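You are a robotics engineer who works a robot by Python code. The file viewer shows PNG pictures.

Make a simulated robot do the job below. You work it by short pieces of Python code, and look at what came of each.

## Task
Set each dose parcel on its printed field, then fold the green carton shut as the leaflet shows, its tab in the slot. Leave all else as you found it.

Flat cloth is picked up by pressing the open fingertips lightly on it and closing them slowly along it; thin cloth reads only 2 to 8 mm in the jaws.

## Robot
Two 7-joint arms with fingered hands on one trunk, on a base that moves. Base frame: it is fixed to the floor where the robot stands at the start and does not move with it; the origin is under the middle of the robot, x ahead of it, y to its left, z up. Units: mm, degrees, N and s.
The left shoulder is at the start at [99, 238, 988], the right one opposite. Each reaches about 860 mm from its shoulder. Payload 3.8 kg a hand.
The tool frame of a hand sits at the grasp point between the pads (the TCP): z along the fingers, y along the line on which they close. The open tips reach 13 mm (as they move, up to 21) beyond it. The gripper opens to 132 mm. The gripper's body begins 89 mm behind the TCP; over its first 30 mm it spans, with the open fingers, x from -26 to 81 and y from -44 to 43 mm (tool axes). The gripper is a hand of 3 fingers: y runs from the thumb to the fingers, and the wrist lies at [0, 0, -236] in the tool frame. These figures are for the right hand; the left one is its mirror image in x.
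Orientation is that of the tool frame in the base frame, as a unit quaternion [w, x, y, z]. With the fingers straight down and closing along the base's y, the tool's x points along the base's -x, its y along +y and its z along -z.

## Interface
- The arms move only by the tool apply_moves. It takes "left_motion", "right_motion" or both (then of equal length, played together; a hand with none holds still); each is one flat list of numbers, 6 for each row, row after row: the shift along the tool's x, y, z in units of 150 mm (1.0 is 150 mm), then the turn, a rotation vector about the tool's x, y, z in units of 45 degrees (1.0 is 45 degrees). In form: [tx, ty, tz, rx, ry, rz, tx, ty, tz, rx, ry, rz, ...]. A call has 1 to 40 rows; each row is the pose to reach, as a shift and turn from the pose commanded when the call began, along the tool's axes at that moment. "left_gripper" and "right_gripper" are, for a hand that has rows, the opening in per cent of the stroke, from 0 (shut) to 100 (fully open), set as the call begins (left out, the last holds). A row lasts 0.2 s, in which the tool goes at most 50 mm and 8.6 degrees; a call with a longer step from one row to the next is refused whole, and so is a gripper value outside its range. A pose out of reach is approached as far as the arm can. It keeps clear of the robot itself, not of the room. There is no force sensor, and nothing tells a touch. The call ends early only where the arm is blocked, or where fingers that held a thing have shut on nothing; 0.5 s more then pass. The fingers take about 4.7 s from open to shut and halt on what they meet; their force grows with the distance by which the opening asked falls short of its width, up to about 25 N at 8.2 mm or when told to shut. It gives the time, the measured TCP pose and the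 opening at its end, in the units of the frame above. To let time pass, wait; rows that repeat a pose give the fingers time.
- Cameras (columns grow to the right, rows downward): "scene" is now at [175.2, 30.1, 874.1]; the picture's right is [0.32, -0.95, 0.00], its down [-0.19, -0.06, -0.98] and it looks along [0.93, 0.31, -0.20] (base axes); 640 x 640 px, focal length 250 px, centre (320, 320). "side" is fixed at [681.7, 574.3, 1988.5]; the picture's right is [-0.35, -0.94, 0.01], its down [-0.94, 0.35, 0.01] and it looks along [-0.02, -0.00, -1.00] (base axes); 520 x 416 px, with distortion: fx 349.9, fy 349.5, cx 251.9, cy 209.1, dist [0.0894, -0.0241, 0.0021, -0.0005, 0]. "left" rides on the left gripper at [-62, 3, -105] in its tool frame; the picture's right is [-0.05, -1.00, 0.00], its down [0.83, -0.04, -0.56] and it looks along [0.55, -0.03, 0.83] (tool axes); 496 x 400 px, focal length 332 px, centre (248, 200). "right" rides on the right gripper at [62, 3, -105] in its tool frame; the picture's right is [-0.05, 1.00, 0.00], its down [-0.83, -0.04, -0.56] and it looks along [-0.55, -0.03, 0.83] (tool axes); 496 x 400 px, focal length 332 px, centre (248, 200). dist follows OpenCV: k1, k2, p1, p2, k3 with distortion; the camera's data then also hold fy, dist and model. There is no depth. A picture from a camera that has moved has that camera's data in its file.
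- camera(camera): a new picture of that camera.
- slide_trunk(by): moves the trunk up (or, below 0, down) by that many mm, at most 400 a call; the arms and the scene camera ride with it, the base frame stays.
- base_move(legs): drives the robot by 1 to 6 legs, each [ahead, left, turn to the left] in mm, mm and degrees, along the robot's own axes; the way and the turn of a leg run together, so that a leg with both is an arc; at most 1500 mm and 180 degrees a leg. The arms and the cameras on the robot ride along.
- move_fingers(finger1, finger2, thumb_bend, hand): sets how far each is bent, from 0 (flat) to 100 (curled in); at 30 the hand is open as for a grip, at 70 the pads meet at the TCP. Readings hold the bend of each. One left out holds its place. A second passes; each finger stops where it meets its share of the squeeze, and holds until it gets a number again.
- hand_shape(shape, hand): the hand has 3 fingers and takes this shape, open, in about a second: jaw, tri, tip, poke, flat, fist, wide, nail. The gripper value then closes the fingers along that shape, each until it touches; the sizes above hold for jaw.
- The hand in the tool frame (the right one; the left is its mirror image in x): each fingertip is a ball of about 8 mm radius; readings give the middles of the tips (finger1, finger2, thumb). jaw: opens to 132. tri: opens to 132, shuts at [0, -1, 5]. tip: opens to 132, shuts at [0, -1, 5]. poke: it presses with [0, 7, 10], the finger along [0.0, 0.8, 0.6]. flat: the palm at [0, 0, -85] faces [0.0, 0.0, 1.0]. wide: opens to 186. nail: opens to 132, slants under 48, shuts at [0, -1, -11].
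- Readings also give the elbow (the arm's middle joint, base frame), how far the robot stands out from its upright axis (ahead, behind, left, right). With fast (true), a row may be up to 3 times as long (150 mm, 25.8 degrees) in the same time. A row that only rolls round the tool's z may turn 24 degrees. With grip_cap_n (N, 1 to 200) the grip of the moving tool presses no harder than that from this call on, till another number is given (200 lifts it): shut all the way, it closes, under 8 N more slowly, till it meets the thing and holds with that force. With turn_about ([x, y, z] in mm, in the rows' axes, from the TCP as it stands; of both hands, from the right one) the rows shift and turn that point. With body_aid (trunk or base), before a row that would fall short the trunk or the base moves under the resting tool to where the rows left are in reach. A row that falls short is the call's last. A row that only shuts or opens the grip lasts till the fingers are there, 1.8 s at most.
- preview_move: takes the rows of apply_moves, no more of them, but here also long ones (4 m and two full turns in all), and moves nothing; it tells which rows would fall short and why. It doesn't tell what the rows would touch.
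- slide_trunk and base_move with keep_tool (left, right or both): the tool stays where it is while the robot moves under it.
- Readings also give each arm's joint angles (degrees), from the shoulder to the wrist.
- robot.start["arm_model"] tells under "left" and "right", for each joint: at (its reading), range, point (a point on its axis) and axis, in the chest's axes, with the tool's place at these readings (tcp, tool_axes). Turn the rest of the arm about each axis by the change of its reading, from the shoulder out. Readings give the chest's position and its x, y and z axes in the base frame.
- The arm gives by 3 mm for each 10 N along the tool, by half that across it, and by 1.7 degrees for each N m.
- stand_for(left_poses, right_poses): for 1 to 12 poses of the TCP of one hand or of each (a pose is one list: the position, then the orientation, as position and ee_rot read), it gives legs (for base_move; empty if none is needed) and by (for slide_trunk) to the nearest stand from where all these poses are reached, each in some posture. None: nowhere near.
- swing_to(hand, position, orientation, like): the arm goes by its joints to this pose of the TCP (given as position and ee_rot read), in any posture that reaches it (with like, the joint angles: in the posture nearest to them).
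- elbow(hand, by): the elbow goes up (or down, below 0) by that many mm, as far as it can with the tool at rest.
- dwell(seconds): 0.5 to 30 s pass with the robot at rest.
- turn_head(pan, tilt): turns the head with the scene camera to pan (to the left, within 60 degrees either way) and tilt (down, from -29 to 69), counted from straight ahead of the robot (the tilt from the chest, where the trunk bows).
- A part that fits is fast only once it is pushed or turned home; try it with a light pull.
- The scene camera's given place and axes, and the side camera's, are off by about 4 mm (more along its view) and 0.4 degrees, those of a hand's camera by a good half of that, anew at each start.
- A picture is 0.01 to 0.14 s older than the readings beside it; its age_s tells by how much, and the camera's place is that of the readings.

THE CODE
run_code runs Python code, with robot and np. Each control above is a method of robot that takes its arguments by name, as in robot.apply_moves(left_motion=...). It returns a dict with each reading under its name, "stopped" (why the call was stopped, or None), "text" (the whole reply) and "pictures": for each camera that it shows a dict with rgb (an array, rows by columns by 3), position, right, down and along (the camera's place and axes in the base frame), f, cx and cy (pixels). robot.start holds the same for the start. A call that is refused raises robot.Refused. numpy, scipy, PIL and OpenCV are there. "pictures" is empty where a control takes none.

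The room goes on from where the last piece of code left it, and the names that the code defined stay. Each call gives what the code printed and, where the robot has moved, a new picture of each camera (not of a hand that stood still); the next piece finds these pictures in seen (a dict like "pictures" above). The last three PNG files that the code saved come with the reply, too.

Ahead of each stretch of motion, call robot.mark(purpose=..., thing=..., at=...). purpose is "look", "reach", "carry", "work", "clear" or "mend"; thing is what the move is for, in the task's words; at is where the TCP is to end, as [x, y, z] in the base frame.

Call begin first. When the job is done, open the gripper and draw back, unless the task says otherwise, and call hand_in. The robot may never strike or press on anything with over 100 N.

Request:
begin()

```text
The code runs in /workdir/runs/start0.
time_s: 0.0
left_position: [469.2, 374.6, 893.0]
left_ee_rot: [0.0, 0.0, 1.0, 0.001]
left_finger_gap: 131.9
left_shape: jaw
left_bend: [30.0, 30.0, 30.0]
left_fingertips: [[-11.5, 73.6, 5.1], [12.7, 73.6, 4.9], [0.0, -74.0, 4.1]]
left_joint angles: [81.0, 91.9, -22.7, 106.2, -79.6, 110.4, -50.5]
left_elbow: [240.1, 527.6, 1020.3]
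right_position: [436.5, -45.3, 969.4]
right_ee_rot: [0.001, 0.001, 1.0, 0.001]
right_finger_gap: 132.0
right_shape: jaw
right_bend: [30.0, 30.0, 30.0]
right_fingertips: [[12.7, 73.8, 5.0], [-11.6, 74.5, 4.8], [0.6, -74.3, 3.6]]
right_joint angles: [127.3, 47.1, -50.1, 102.9, 107.4, -115.2, 0.4]
right_elbow: [407.6, -309.5, 1071.5]
trunk travel left (down, up): [-294.0, 188.0]
robot x, y, heading: [-2.6, 1.6, -0.2]
stands out: [557.0, 291.0, 598.0, 378.0]
chest position: [57.1, -0.1, 995.4]
chest axes: [[0.8397, 0.0, -0.5431], [0.0, 1.0, 0.0], [0.5431, 0.0, 0.8397]]
head pan, tilt: [18.6, 11.8]
at 0 s; pictures: scene, right, left, side
```

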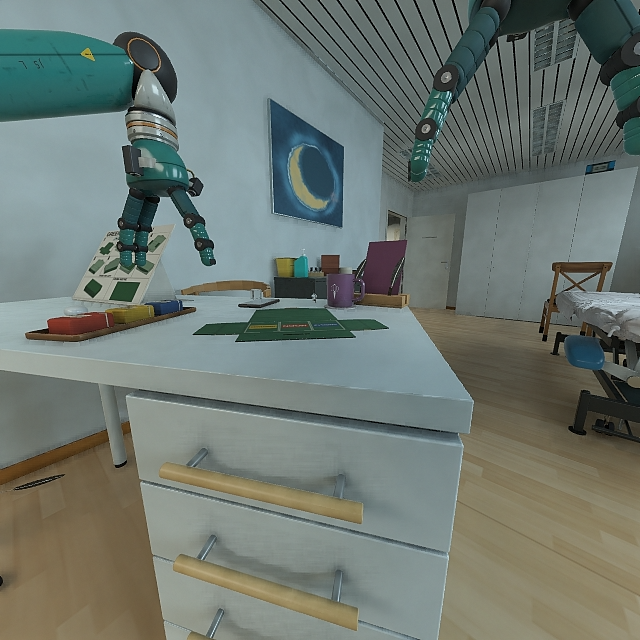

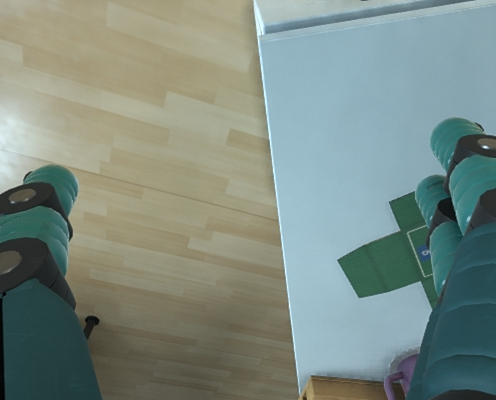

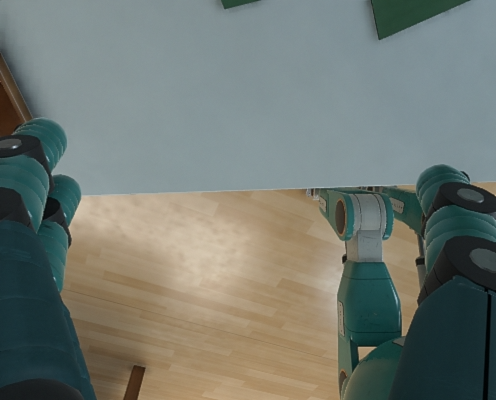

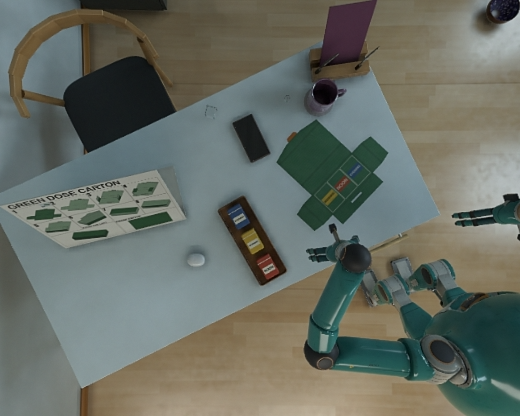

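```python
from PIL import Image
import cv2, json
S=robot.start
print(S.keys())
P=S['pictures']
for k,v in P.items():
    print(k,{a:(b if a!='rgb' else b.shape) for a,b in v.items()})
def crop(p,box,s,name):
    im=Image.fromarray(p['rgb'] if isinstance(p,dict) else p).crop(box)
    im=im.resize((int(im.width*s),int(im.height*s)),Image.LANCZOS); im.save(name)
crop(P['side'],(0,150,200,270),6,'a.png')
crop(P['side'],(200,100,420,300),5,'b.png')
crop(P['scene'],(0,200,420,400),3,'c.png')
print(S['arm_model'])
```

```text
dict_keys(['stopped', 'text', 'time_s', 'left_position', 'left_ee_rot', 'left_finger_gap', 'left_shape', 'left_bend', 'left_fingertips', 'left_joint angles', 'left_elbow', 'right_position', 'right_ee_rot', 'right_finger_gap', 'right_shape', 'right_bend', 'right_fingertips', 'right_joint angles', 'right_elbow', 'trunk travel left (down, up)', 'robot x, y, heading', 'stands out', 'chest position', 'chest axes', 'head pan, tilt', 'pictures', 'arm_model'])
scene {'position': array([175.2,  30.1, 874.1]), 'right': array([ 0.3186, -0.9479,  0.    ]), 'down': array([-0.1931, -0.0649, -0.979 ]), 'along': array([ 0.928 ,  0.3119, -0.2038]), 'f': 250.2, 'cx': 320.0, 'cy': 320.0, 'age_s': 0.102, 'rgb': (640, 640, 3)}
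right {'position': array([ 374.3,  -41.8, 1074.6]), 'right': array([5.160e-02, 9.986e-01, 4.000e-04]), 'down': array([ 0.8295, -0.0431,  0.5569]), 'along': array([ 0.5561, -0.0284, -0.8306]), 'f': 331.6, 'cx': 248.0, 'cy': 200.0, 'age_s': 0.104, 'rgb': (400, 496, 3)}
left {'position': array([532.7, 376.8, 996.9]), 'right': array([ 0.0534, -0.9985, -0.0011]), 'down': array([-0.8298, -0.045 ,  0.5562]), 'along': array([-0.5554, -0.0288, -0.8311]), 'f': 331.6, 'cx': 248.0, 'cy': 200.0, 'age_s': 0.106, 'rgb': (400, 496, 3)}
side {'position': array([ 681.7,  574.3, 1988.5]), 'right': array([-0.3523, -0.9359,  0.0088]), 'down': array([-0.9358,  0.3524,  0.0131]), 'along': array([-0.0153, -0.0037, -0.9999]), 'f': 349.9, 'cx': 251.9, 'cy': 209.1, 'fy': 349.5, 'dist': array([ 0.0894, -0.0241,  0.0021, -0.0005,  0.    ]), 'model': 'radial', 'age_s': 0.119, 'rgb': (416, 520, 3)}
{'left': {'at': [81.04, 91.86, -22.66, 106.2, -79.63, 110.43, -50.48], 'range': [[-66.0, 170.0], [-23.0, 147.0], [-147.0, 147.0], [2.0, 144.0], [-164.0, 164.0], [-115.0, 115.0], [-172.0, 172.0]], 'point': [[20.0, 173.9, 0.0], [40.2, 237.8, 16.5], [65.4, 328.1, 40.2], [139.5, 528.4, 118.9], [190.9, 495.3, 197.7], [275.4, 374.7, 336.4], [305.2, 374.7, 290.2]], 'axis': [[0.0, -0.9553, -0.2955], [0.1558, -0.2919, 0.9437], [-0.2612, -0.9335, -0.2457], [0.8191, -0.0797, -0.5681], [-0.4175, 0.5962, -0.6857], [0.5343, 0.7715, 0.3454], [-0.543, 0.0, 0.8398]], 'slides': [False, False, False, False, False, False, False], 'tcp': [403.7, 374.6, 138.0], 'tool_axes': [[-0.8398, -0.0002, -0.543], [-0.0002, 1.0, -0.0002], [0.543, 0.0, -0.8398]]}, 'right': {'at': [127.29, 47.08, -50.15, 102.95, 107.39, -115.17, 0.36], 'range': [[-66.0, 170.0], [-23.0, 147.0], [-147.0, 147.0], [2.0, 144.0], [-164.0, 164.0], [-115.0, 115.0], [-172.0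, 172.0]], 'point': [[20.0, -173.9, 0.0], [36.2, -233.2, 31.3], [102.9, -264.3, 94.1], [256.1, -311.4, 255.7], [253.0, -228.8, 311.4], [205.1, -45.6, 382.9], [235.1, -45.6, 336.8]], 'axis': [[0.0, -0.9553, 0.2955], [0.6058, -0.2351, -0.7601], [0.6897, -0.3209, 0.6491], [-0.7192, -0.4074, 0.5628], [-0.2362, 0.9052, 0.3533], [0.8385, 0.0062, 0.5448], [0.5449, -0.0003, -0.8385]], 'slides': [False, False, False, False, False, False, False], 'tcp': [333.9, -45.7, 184.8], 'tool_axes': [[-0.8385, 0.0001, -0.5449], [0.0003, 1.0, -0.0002], [0.5449, -0.0003, -0.8385]]}}
at 0 s; pictures: a.png, b.png, c.png
```

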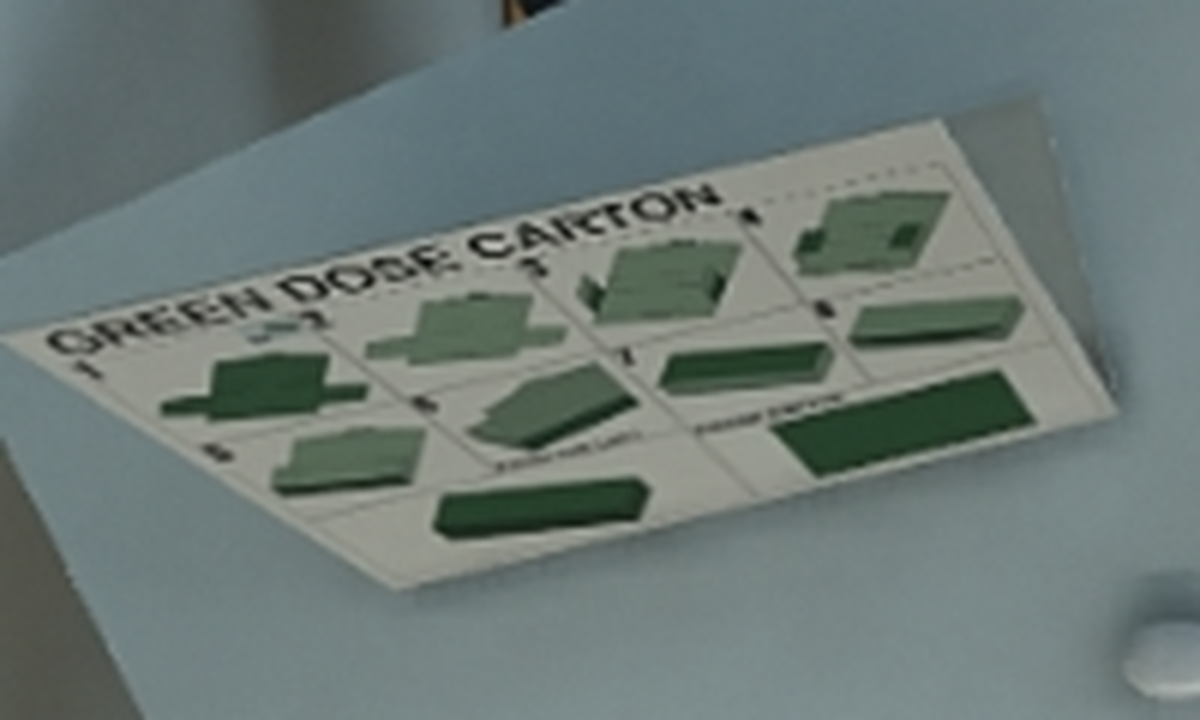

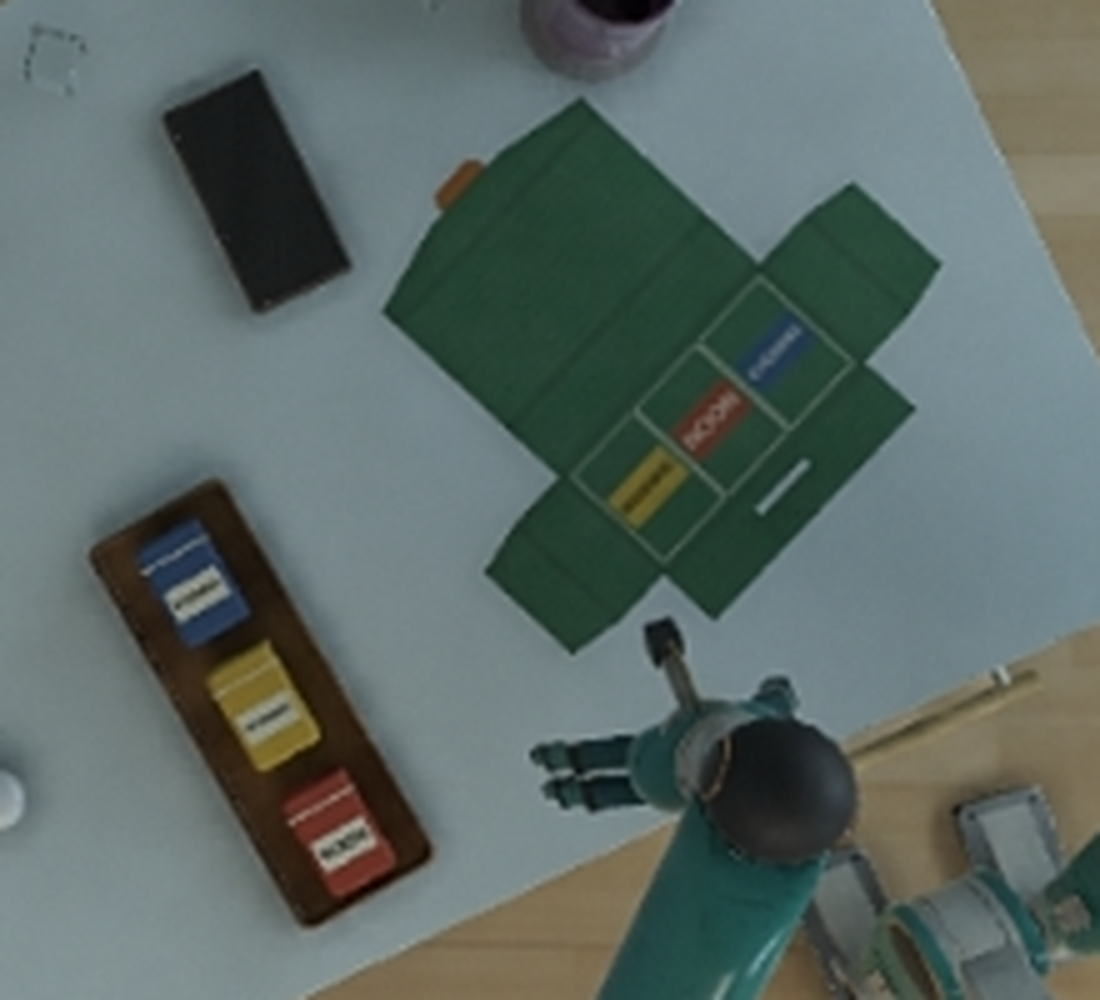

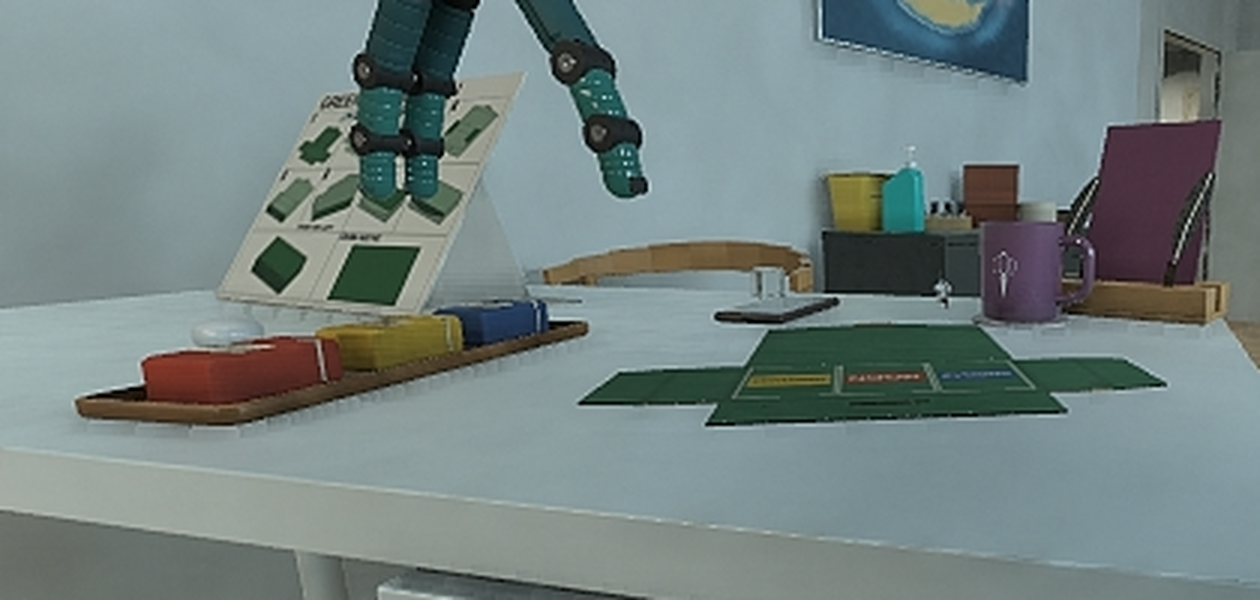

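```python
from scipy.spatial.transform import Rotation as R
np.set_printoptions(precision=1,suppress=True,linewidth=150)
def ray(p,u,v):
    fx=p['f']; fy=p.get('fy',fx)
    if 'dist' in p and p['dist'] is not None:
        K=np.array([[fx,0,p['cx']],[0,fy,p['cy']],[0,0,1]])
        x,y=cv2.undistortPoints(np.array([[[u,v]]],float),K,np.array(p['dist'],float))[0,0]
    else: x=(u-p['cx'])/fx; y=(v-p['cy'])/fy
    d=np.array(p['along'])+x*np.array(p['right'])+y*np.array(p['down'])
    return np.array(p['position'],float),d/np.linalg.norm(d)
def onz(p,u,v,z):
    o,d=ray(p,u,v); return o+d*(z-o[2])/d[2]
def proj(p,X):
    X=np.atleast_2d(np.array(X,float))-p['position']
    c=np.stack([X@p['right'],X@p['down'],X@p['along']],1)
    fx=p['f']; fy=p.get('fy',fx)
    K=np.array([[fx,0,p['cx']],[0,fy,p['cy']],[0,0,1]])
    d=np.array(p['dist'],float) if 'dist' in p else np.zeros(5)
    return cv2.projectPoints(c,np.zeros(3),np.zeros(3),K,d)[0][:,0]
def tri(*obs):
    A=np.zeros((3,3));b=np.zeros(3);rs=[]
    for p,u,v in obs:
        o,d=ray(p,u,v);M=np.eye(3)-np.outer(d,d);A+=M;b+=M@o;rs.append((o,M))
    X=np.linalg.solve(A,b)
    return X,[round(float(np.linalg.norm(M@(X-o))),1) for o,M in rs]
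def avg(cam,n=8):
    ps=[robot.camera(camera=cam)['pictures'][cam] for i in range(n)]
    p=dict(ps[-1]); p['rgb']=np.mean([q['rgb'].astype(float) for q in ps],0).round().astype(np.uint8); return p
sd=avg('side'); sc=avg('scene')
sd0,sc0=sd,sc
def b(u,v): return (sd,200+u/5,100+v/5)
def c(u,v): return (sc,u/3,200+v/3)
pairs={'frontL':((716,620),(706,425)),'frontR':((916,408),(1068,411)),'Lflap near':((573,655),(578,404)),'Lflap far':((485,572),(619,372)),'Rflap near':((942,265),(1168,385)),'Rflap far':((853,182),(1123,358)),'lidL':((384,312),(768,329)),'lidR':((582,97),(978,325))}
for k,(a_,b_) in pairs.items(): print(k,tri(b(*a_),c(*b_)))
crop(sd,(0,160,200,260),7,'a.png')
crop(sc,(60,210,190,310),9,'c.png')
crop(sd,(265,110,400,240),8,'b.png')
```

```text
frontL (array([501.9, 286.9, 756.3]), [1.5, 1.5])
frontR (array([591.9, 105.6, 756.3]), [1.3, 1.3])
Lflap near (array([514.5, 388.8, 756.1]), [2.2, 2.2])
Lflap far (array([590.4, 426.7, 757. ]), [1.4, 1.4])
Rflap near (array([678.9,  54.7, 755.7]), [1.2, 1.2])
Rflap far (array([754.9,  92.7, 756.8]), [1.0, 1.0])
lidL (array([786.2, 429.4, 757.1]), [0.8, 0.8])
lidR (array([877.3, 247.9, 756.3]), [0.6, 0.6])
at 0 s; pictures: a.png, c.png, b.png
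```

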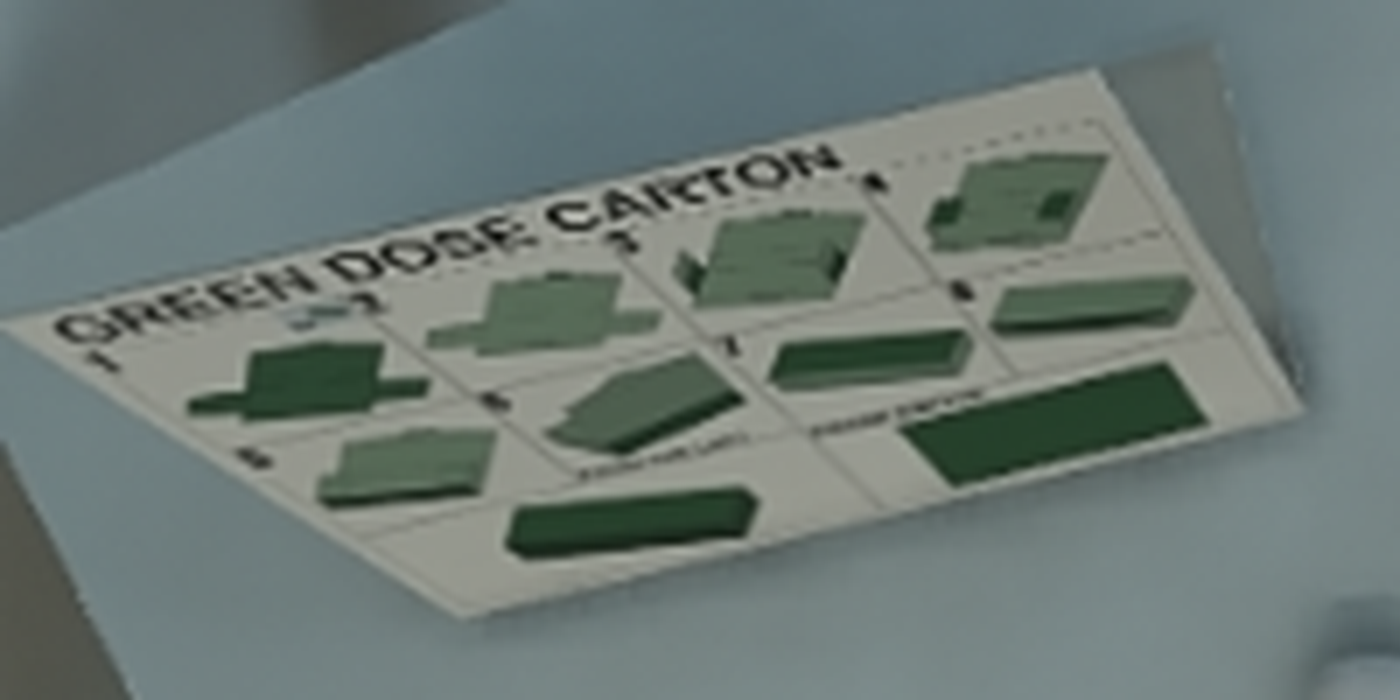

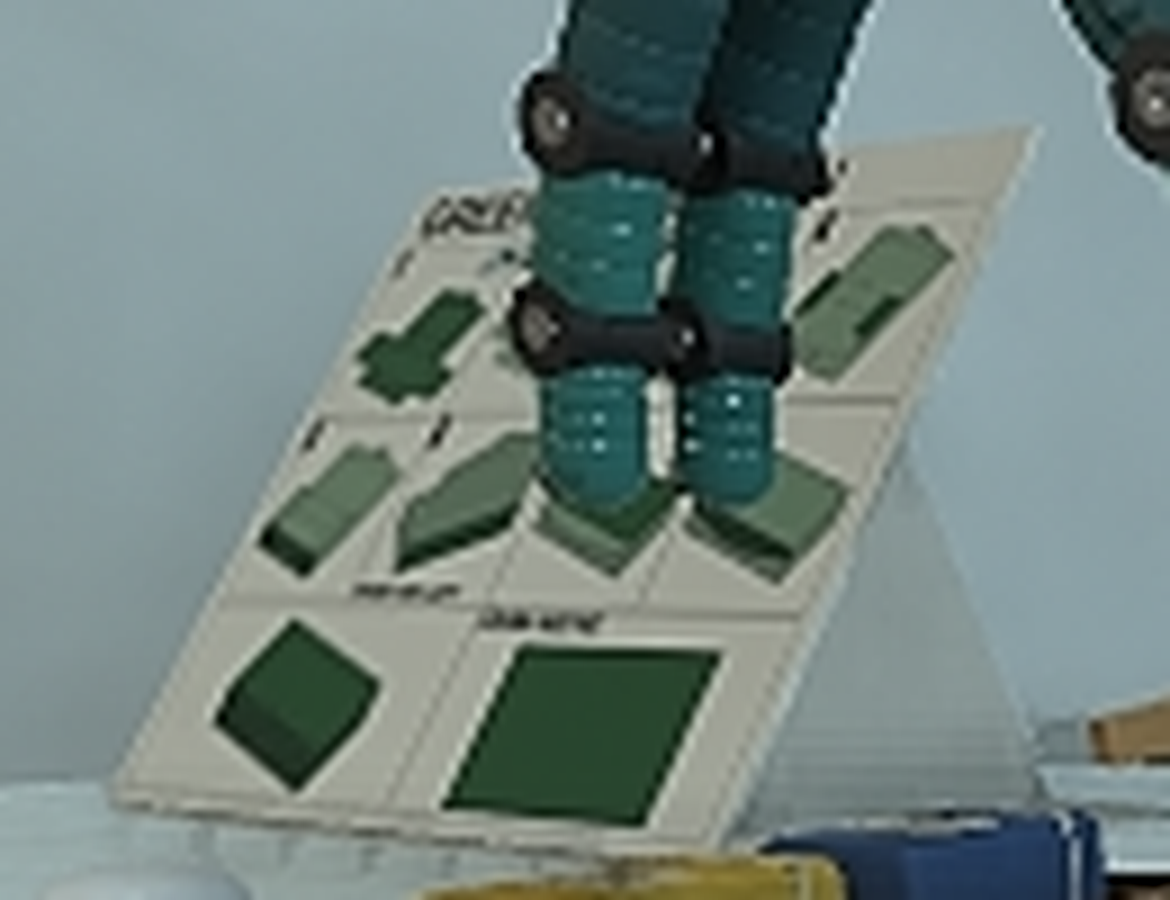

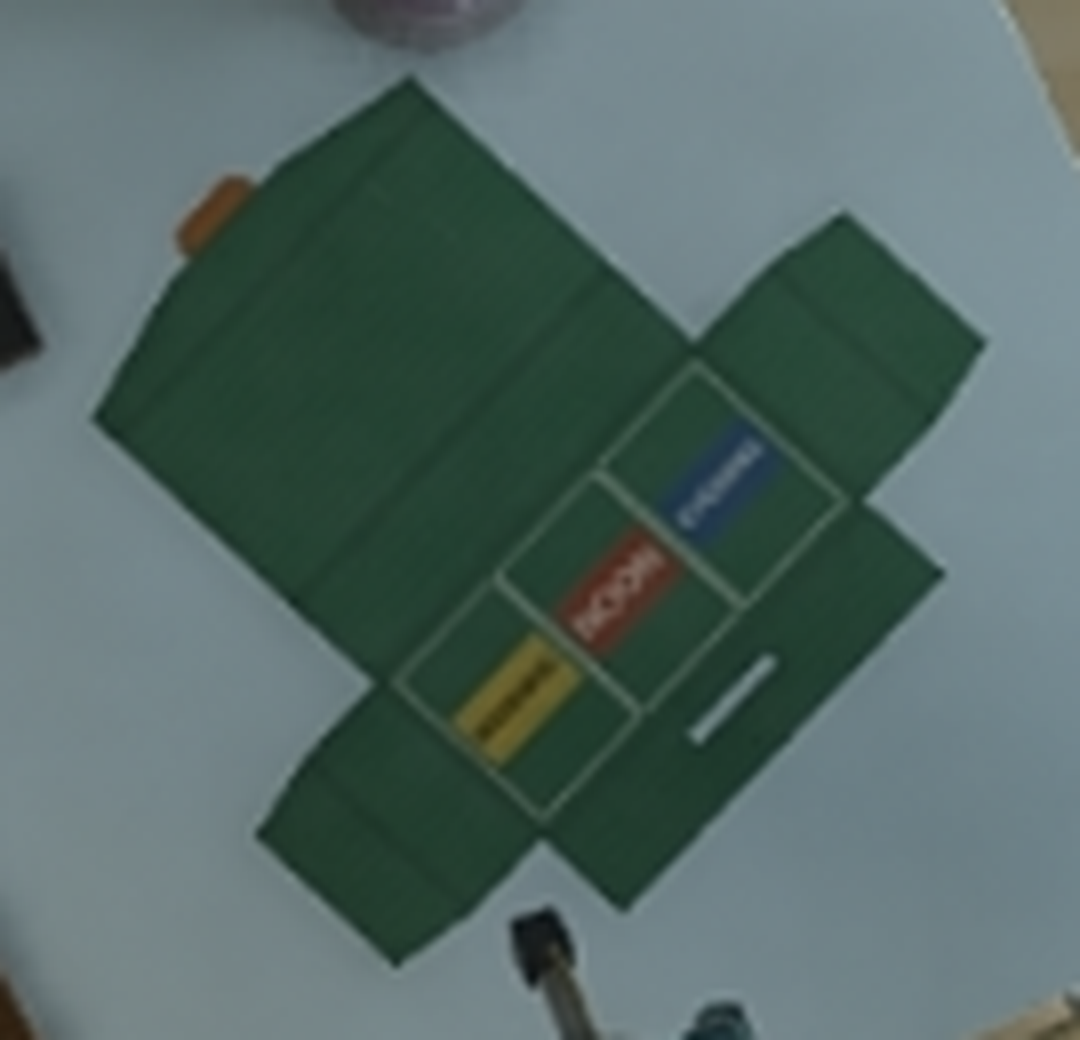

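```python
def rect(p,quad,size,name=None):
    M=cv2.getPerspectiveTransform(np.float32(quad)-0.5,np.float32([[0,0],[size[0],0],[size[0],size[1]],[0,size[1]]]))
    im=cv2.warpPerspective(p['rgb'],M,size,flags=cv2.INTER_CUBIC)
    if name: Image.fromarray(im).save(name)
    return im
q=np.array([[-5,322],[1098,68],[1303,412],[463,620]])/7+[0,160]
im=rect(sd,q,(1300,920)); Image.fromarray(np.clip(im*1.5,0,255).astype(np.uint8)).save('a.png')
print(tri((sd,*q[1]),(sc,60+1035/9,210+127/9)),tri((sd,*q[3]),(sc,60+108/9,210+800/9)),tri((sd,*q[0]),(sc,60+425/9,210+193/9)))
def plane(p,O,ex,ey,xr,yr,s=3,name=None,grid=20,gain=1.0):
    # image: right = ex, up = ey
    xs=np.arange(xr[0],xr[1],1/s); ys=np.arange(yr[1],yr[0],-1/s)
    X,Y=np.meshgrid(xs,ys)
    W=np.array(O)+X[...,None]*np.array(ex)+Y[...,None]*np.array(ey)
    D=W-p['position']; x=(D@p['right'])/(D@p['along']); y=(D@p['down'])/(D@p['along'])
    if 'dist' in p:
        k1,k2,p1,p2,k3=p['dist']; r2=x*x+y*y; f=1+k1*r2+k2*r2*r2
        x,y=x*f+2*p1*x*y+p2*(r2+2*x*x),y*f+p1*(r2+2*y*y)+2*p2*x*y
    u=x*p['f']+p['cx']-0.5; v=y*p.get('fy',p['f'])+p['cy']-0.5
    im=cv2.remap(p['rgb'],u.astype(np.float32),v.astype(np.float32),cv2.INTER_CUBIC)
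    im=np.clip(im*gain,0,255).astype(np.uint8)
    if grid:
        ov=im.copy()
        for gx in range(int(np.ceil(xr[0]/grid))*grid,int(xr[1]),grid):
            cv2.line(ov,(int((gx-xr[0])*s),0),(int((gx-xr[0])*s),im.shape[0]),(255,255,0),1)
        for gy in range(int(np.ceil(yr[0]/grid))*grid,int(yr[1]),grid):
            cv2.line(ov,(0,int((yr[1]-gy)*s)),(im.shape[1],int((yr[1]-gy)*s)),(255,255,0),1)
        im=cv2.addWeighted(ov,0.25,im,0.75,0)
        for gx in range(int(np.ceil(xr[0]/grid))*grid,int(xr[1]),grid):
            cv2.putText(im,str(gx),(int((gx-xr[0])*s)+1,12),0,0.38,(255,255,255),1)
        for gy in range(int(np.ceil(yr[0]/grid))*grid,int(yr[1]),grid):
            cv2.putText(im,str(gy),(1,int((yr[1]-gy)*s)-2),0,0.38,(255,255,255),1)
    if name: Image.fromarray(im).save(name)
    return im
ZT=756
def s8(u,v,z=ZT): return onz(sd,265+u/8,110+v/8,z)
cs=[s8(375,683),s8(696,343),s8(864,499),s8(541,838)]
print(cs); C0=np.mean(cs,0); print(C0)
eu=(cs[1]-cs[0]+cs[2]-cs[3]); eu/=np.linalg.norm(eu); ev=np.array([-eu[1],eu[0],0]); print(eu*100,ev*100,np.degrees(np.arctan2(ev[1],ev[0])))
plane(sd,C0,eu,ev,(-220,220),(-130,290),2.6,'b.png',gain=1.6)
plane(sd,[0,0,ZT],[0,-1,0],[1,0,0],(-1100,100),(300,1200),1.1,'c.png',grid=100,gain=1.4)
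```

```text
(array([ 861.1,  775.6, 1018.1]), [1.3, 1.3]) (array([ 762.6, 1209.5,  760.8]), [2.1, 2.1]) (array([ 912.7, 1193. , 1019.7]), [1.6, 1.6])
[array([633.8, 355.2, 756. ]), array([723.9, 172.8, 756. ]), array([634.3, 128.4, 756. ]), array([544.4, 311.1, 756. ])]
[634.1 241.9 756. ]
[ 44.2 -89.7   0. ] [89.7 44.2  0. ] 26.24865924203899
at 0 s; pictures: a.png, b.png, c.png
```

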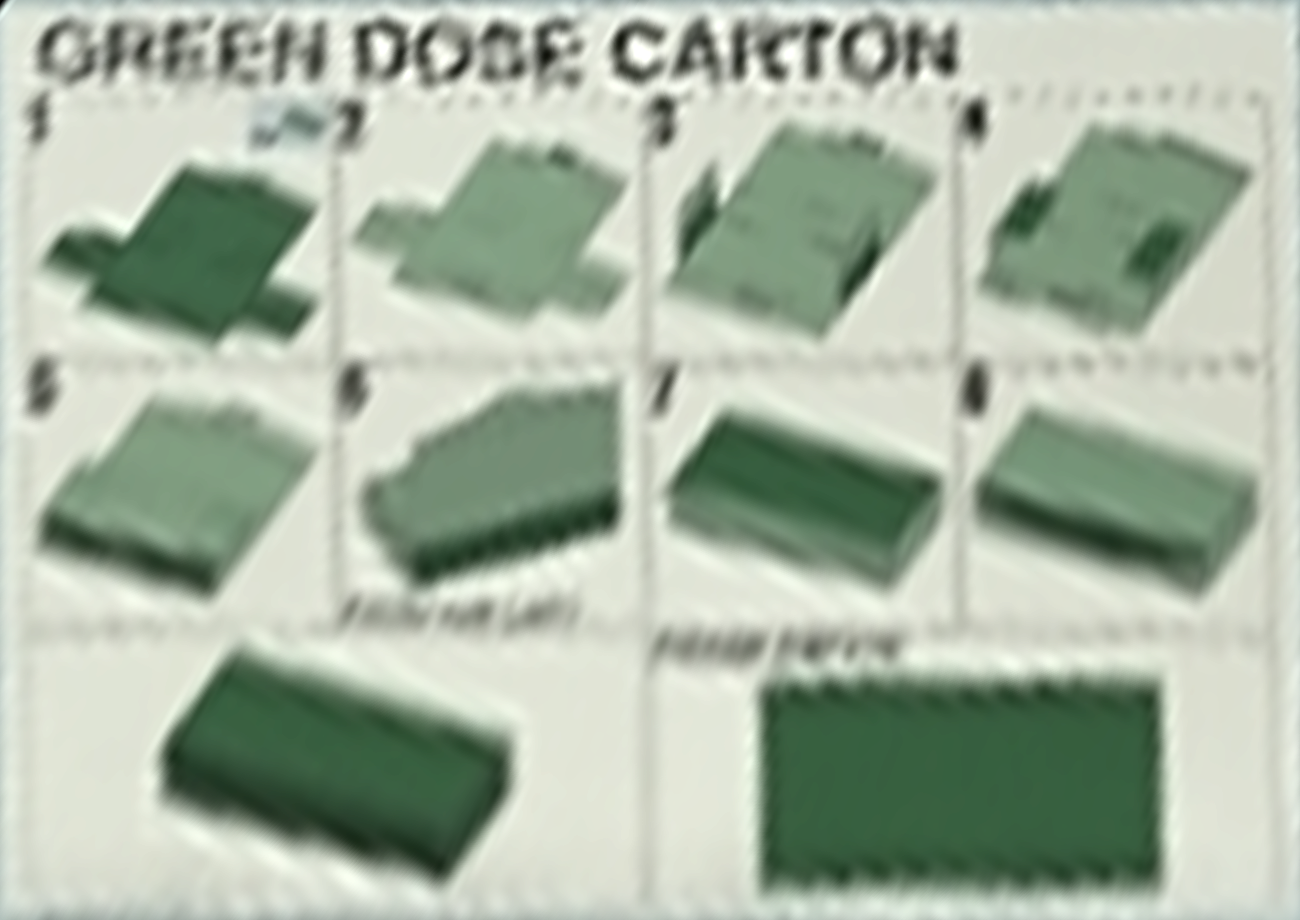

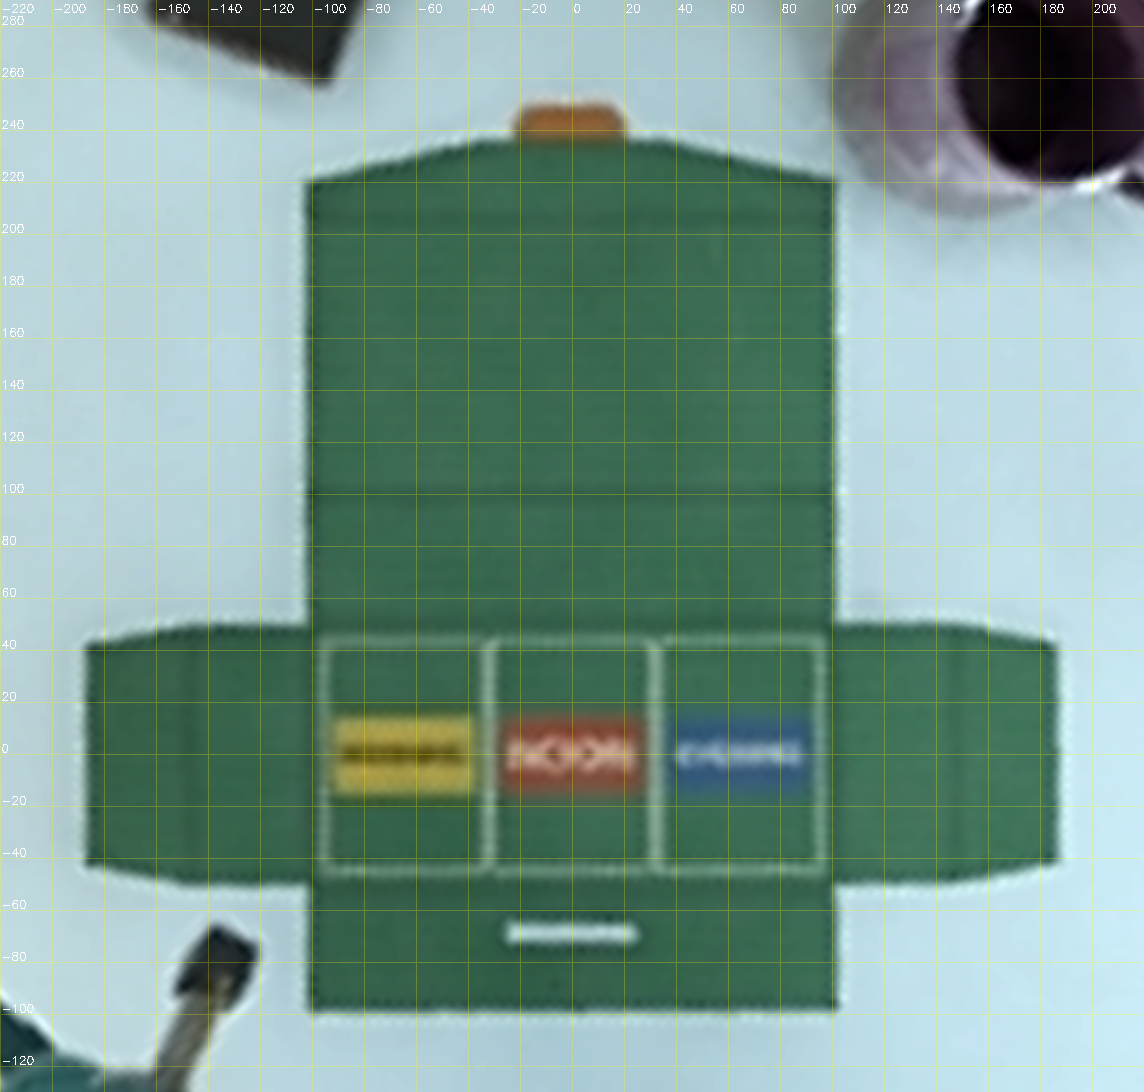

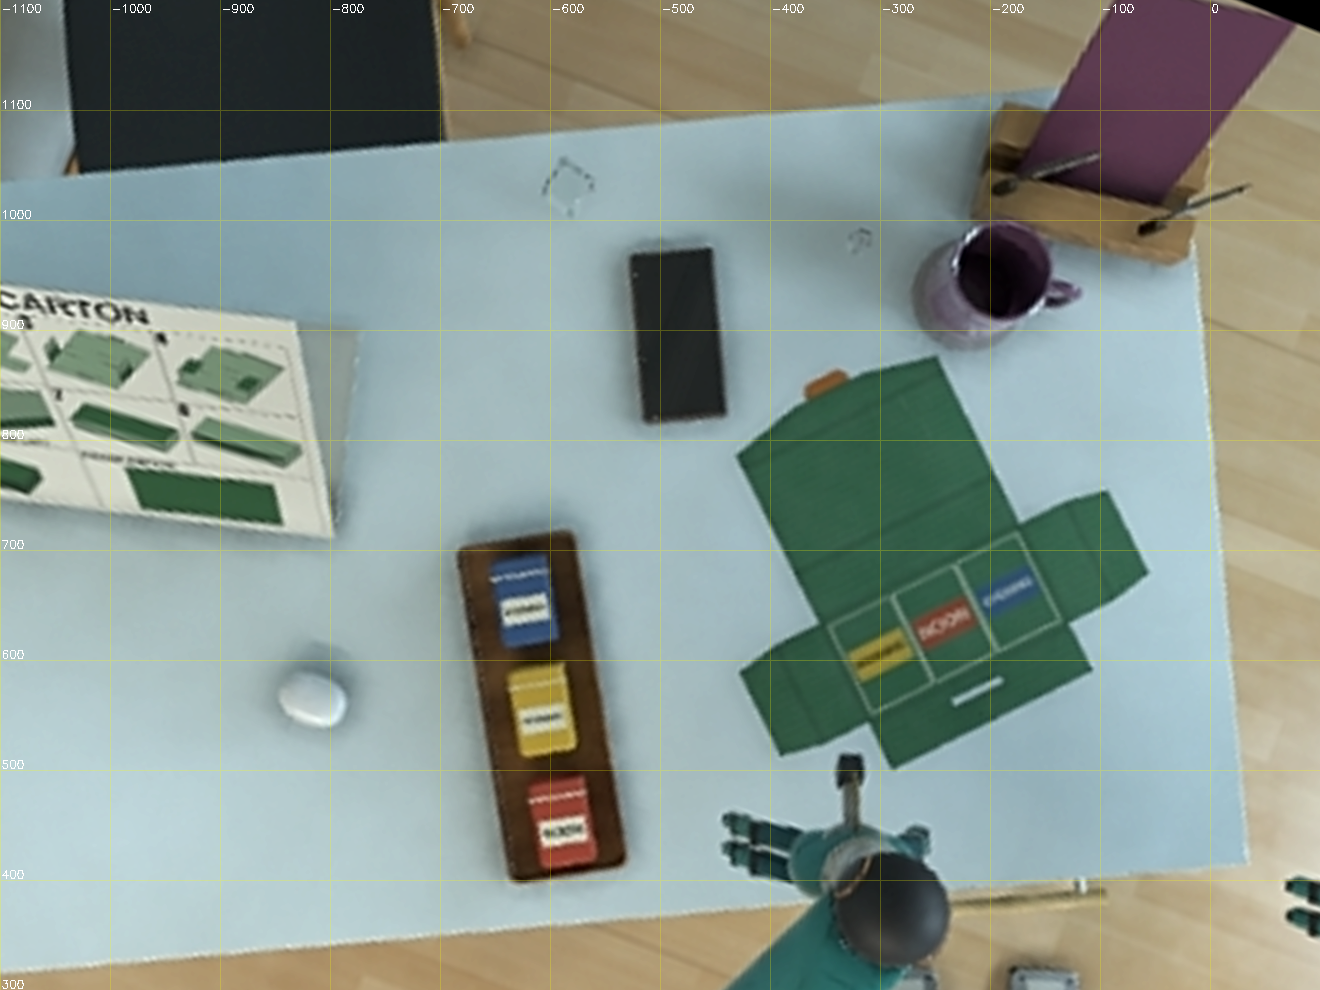

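```python
lc=avg('left',6); rc=avg('right',6); lc0,rc0=lc,rc
def tile(ims,name,cols=2):
    ims=[np.array(i) for i in ims]; h=max(i.shape[0] for i in ims); w=max(i.shape[1] for i in ims)
    rows=(len(ims)+cols-1)//cols; out=np.zeros((h*rows,w*cols,3),np.uint8)
    for k,i in enumerate(ims): out[(k//cols)*h:(k//cols)*h+i.shape[0],(k%cols)*w:(k%cols)*w+i.shape[1]]=i
    Image.fromarray(out).save(name)
def cr(p,box,s,gain=1.0):
    im=Image.fromarray(np.clip(p['rgb']*gain,0,255).astype(np.uint8)).crop(box); return im.resize((int(im.width*s),int(im.height*s)),Image.LANCZOS)
tile([cr(sc,(390,110,470,190),8,1.4),cr(sc,(110,190,230,280),5.5,1.4),cr(rc,(400,100,496,220),5,1.3),cr(lc,(0,100,100,220),5,1.5)],'a.png')
tile([cr(sc,(185,295,395,350),6.5,1.4),cr(sc,(15,290,205,350),7,1.4)],'b.png',1)
tile([cr(rc,(325,180,445,320),6,1.2),cr(sd,(340,230,520,416),4,1.5)],'c.png')
```

```text
at 0 s; pictures: a.png, b.png, c.png
```

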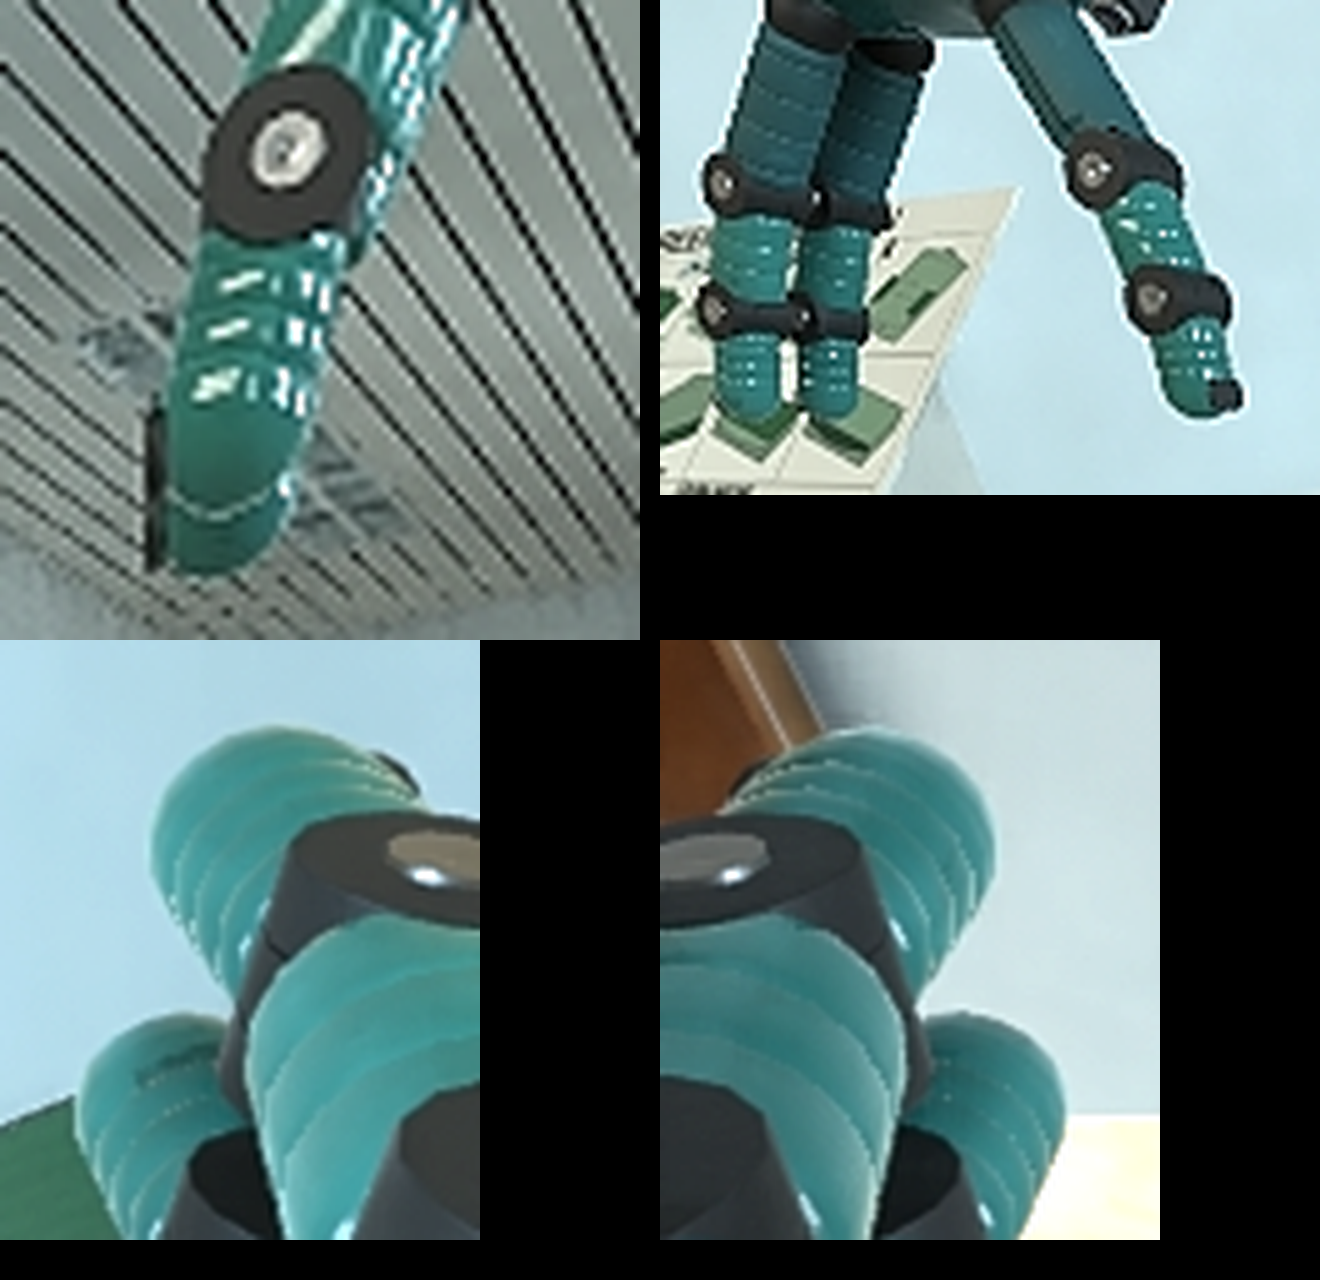

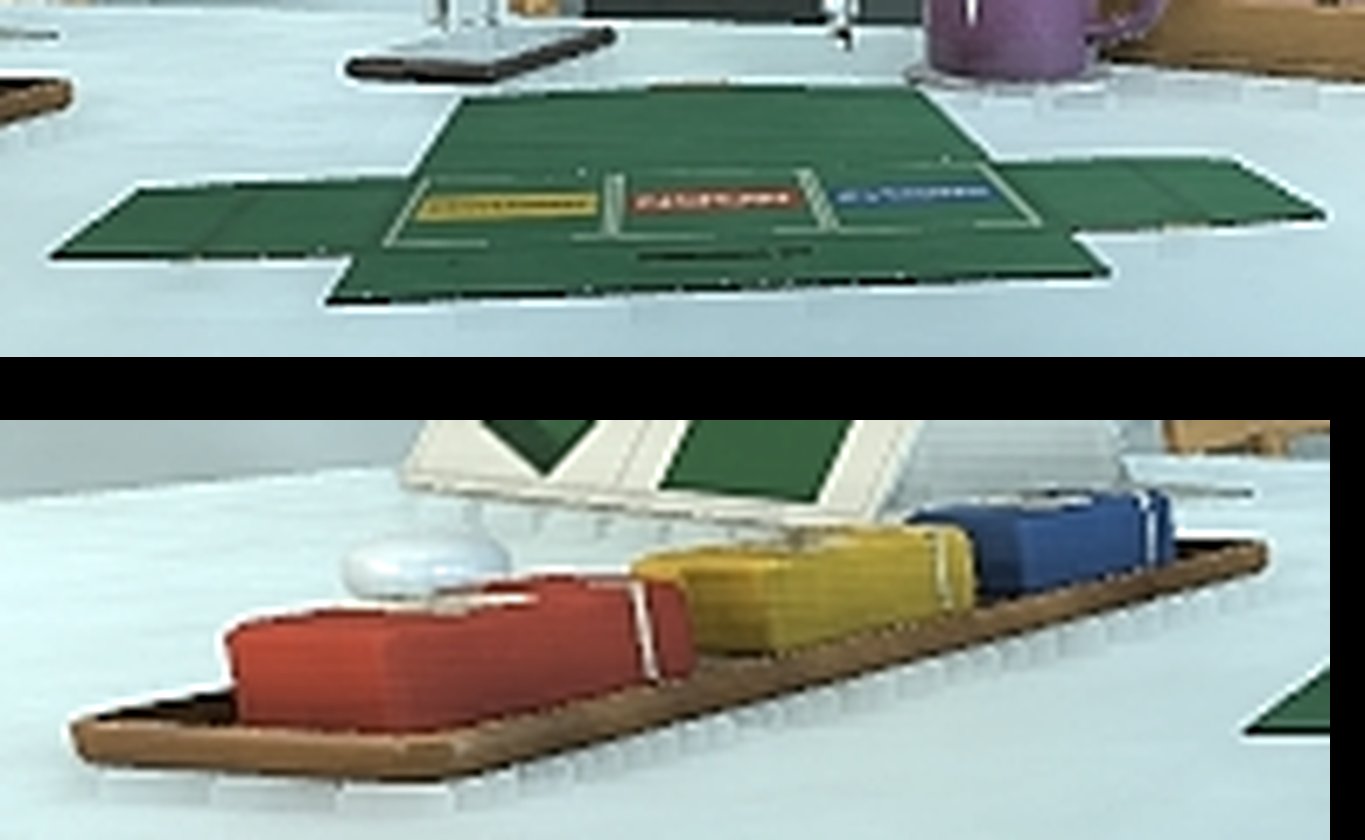

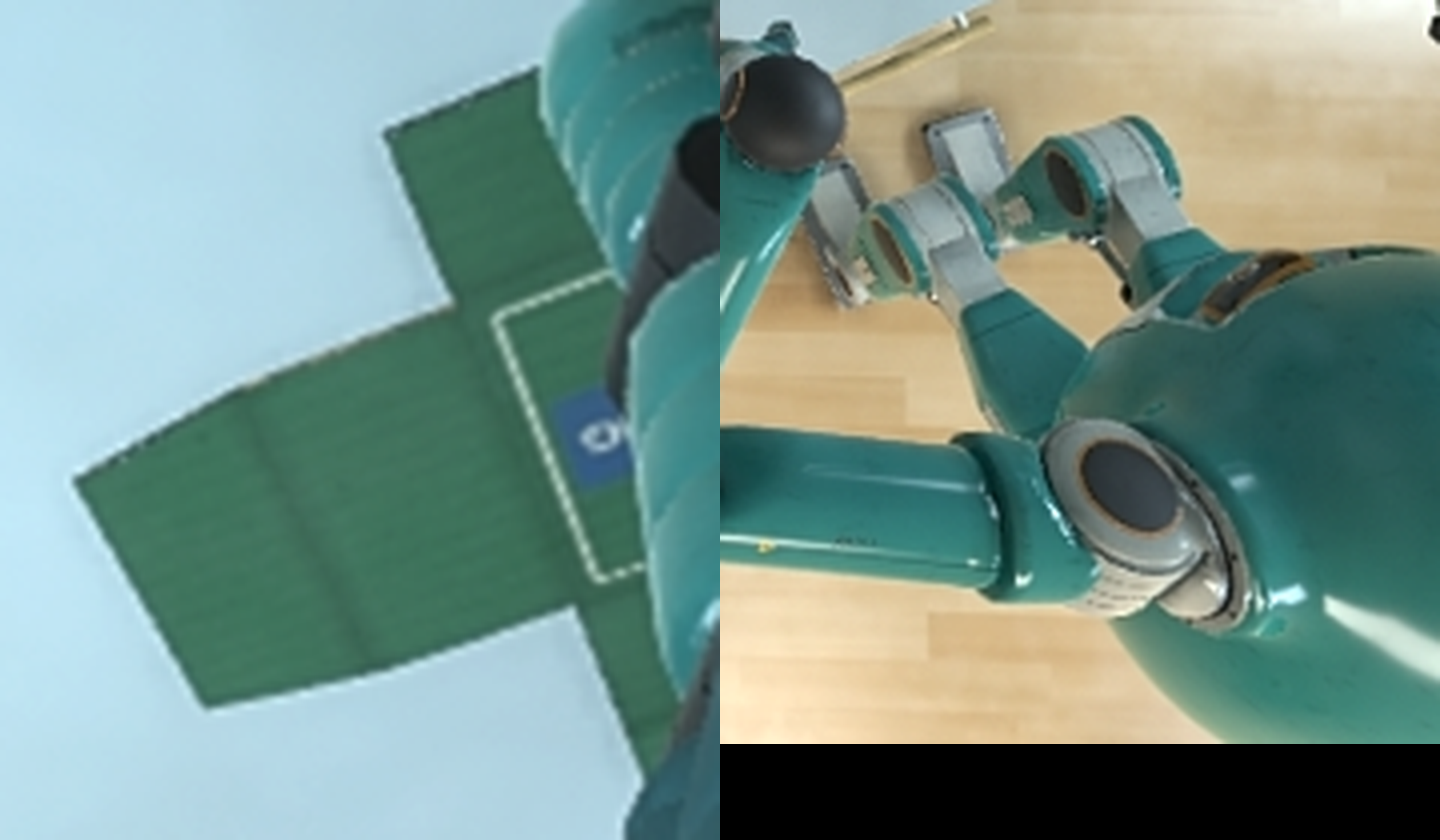

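```python
# knees, handles
print('knee hub',tri((sd,340+(892-720)/4,230+250/4),(lc,341,217)))
print('knee front',onz(sd,340+(935-720)/4,230+178/4,430),onz(sd,340+(1105-720)/4,230+122/4,430))
print('handle R end',tri((sd,200+1037/5,100+679/5),(sc,362,512)))
print('table corner',tri((sd,439,215),(sc,474,400)))
def t7(u,v): return (sc,15+u/7,290+(v-420)/7)
print('red top near right',tri(b(396,868),t7(385,622)),'far right',tri(b(345,768),t7(688,583)),'near left',tri(b(333,900),t7(225,625)))
print('yellow',tri(b(322,738),t7(770,565)),'blue',tri(b(252,614),t7(1018,520)))
plane(sd,[0,0,788],[0,-1,0],[1,0,0],(-700,-520),(390,730),3.5,'a.png',grid=20,gain=1.4)
AM=S['arm_model']
def fk(side,q,full=False):
    m=AM[side]; T=np.eye(4); pts=[]
    for i in range(7):
        a=np.array(m['axis'][i]); a/=np.linalg.norm(a); p=np.array(m['point'][i])
        pts.append(T[:3,:3]@p+T[:3,3])
        Ri=cv2.Rodrigues(a*np.radians(q[i]-m['at'][i]))[0]; Ti=np.eye(4); Ti[:3,:3]=Ri; Ti[:3,3]=p-Ri@p; T=T@Ti
    pos=T[:3,:3]@np.array(m['tcp'])+T[:3,3]; Rm=T[:3,:3]@np.array(m['tool_axes']).T
    return (pos,Rm,pts) if full else (pos,Rm)
Rc=np.array(S['chest axes']).T; pc=np.array(S['chest position'])
for s_ in ('left','right'):
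    p_,R_,pts=fk(s_,AM[s_]['at'],True); print(Rc@p_+pc,(Rc@R_).round(2),[Rc@x+pc for x in pts])
    q=np.array(AM[s_]['at']); 
    for e in (2,10,20,30,40,144):
        q[3]=e; pts=fk(s_,q,True)[2]; print(e,np.linalg.norm(pts[5]-pts[1]).round(),end='; ')
```

```text
knee hub (array([100.1, 147.7, 401.6]), [1.6, 1.6])
knee front [167.9  84.7 430. ] [ 163.1 -108.3  430. ]
handle R end (array([362.4,  55.2, 658. ]), [2.2, 2.2])
table corner (array([415.5, -33.3, 755.9]), [3.0, 3.0])
red top near right (array([427.4, 558.6, 791.4]), [3.7, 3.7]) far right (array([501.3, 567.7, 787.5]), [2.0, 2.0]) near left (array([421.1, 607. , 788.7]), [3.1, 3.1])
yellow (array([526.9, 574.7, 788.1]), [2.9, 2.9]) blue (array([622.1, 590.4, 787.7]), [1.3, 1.3])
[471.  374.5 892. ] [[-1. -0. -0.]
 [-0.  1.  0.]
 [ 0. -0. -1.]] [array([ 73.9, 173.8, 984.5]), array([ 99.8, 237.7, 987.4]), array([133.8, 328. , 993.6]), array([ 238.8,  528.3, 1019.5]), array([ 324.8,  495.2, 1057.7]), array([ 471.1,  374.6, 1128.3]), array([ 471. ,  374.6, 1073.3])]
2 621.0; 10 623.0; 20 621.0; 30 614.0; 40 603.0; 144 249.0; [437.8 -45.8 969.2] [[-1.  0.  0.]
 [ 0.  1. -0.]
 [-0. -0. -1.]] [array([  73.9, -174. ,  984.5]), array([ 104.5, -233.3, 1002. ]), array([ 194.6, -264.4, 1018.5]), array([ 411. , -311.5, 1071. ]), array([ 438.7, -228.9, 1119.5]), array([ 437.3,  -45.7, 1205.5]), array([ 437.4,  -45.7, 1150.5])]
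2 621.0; 10 623.0; 20 621.0; 30 614.0; 40 603.0; 144 249.0;
at 0 s; pictures: a.png
```

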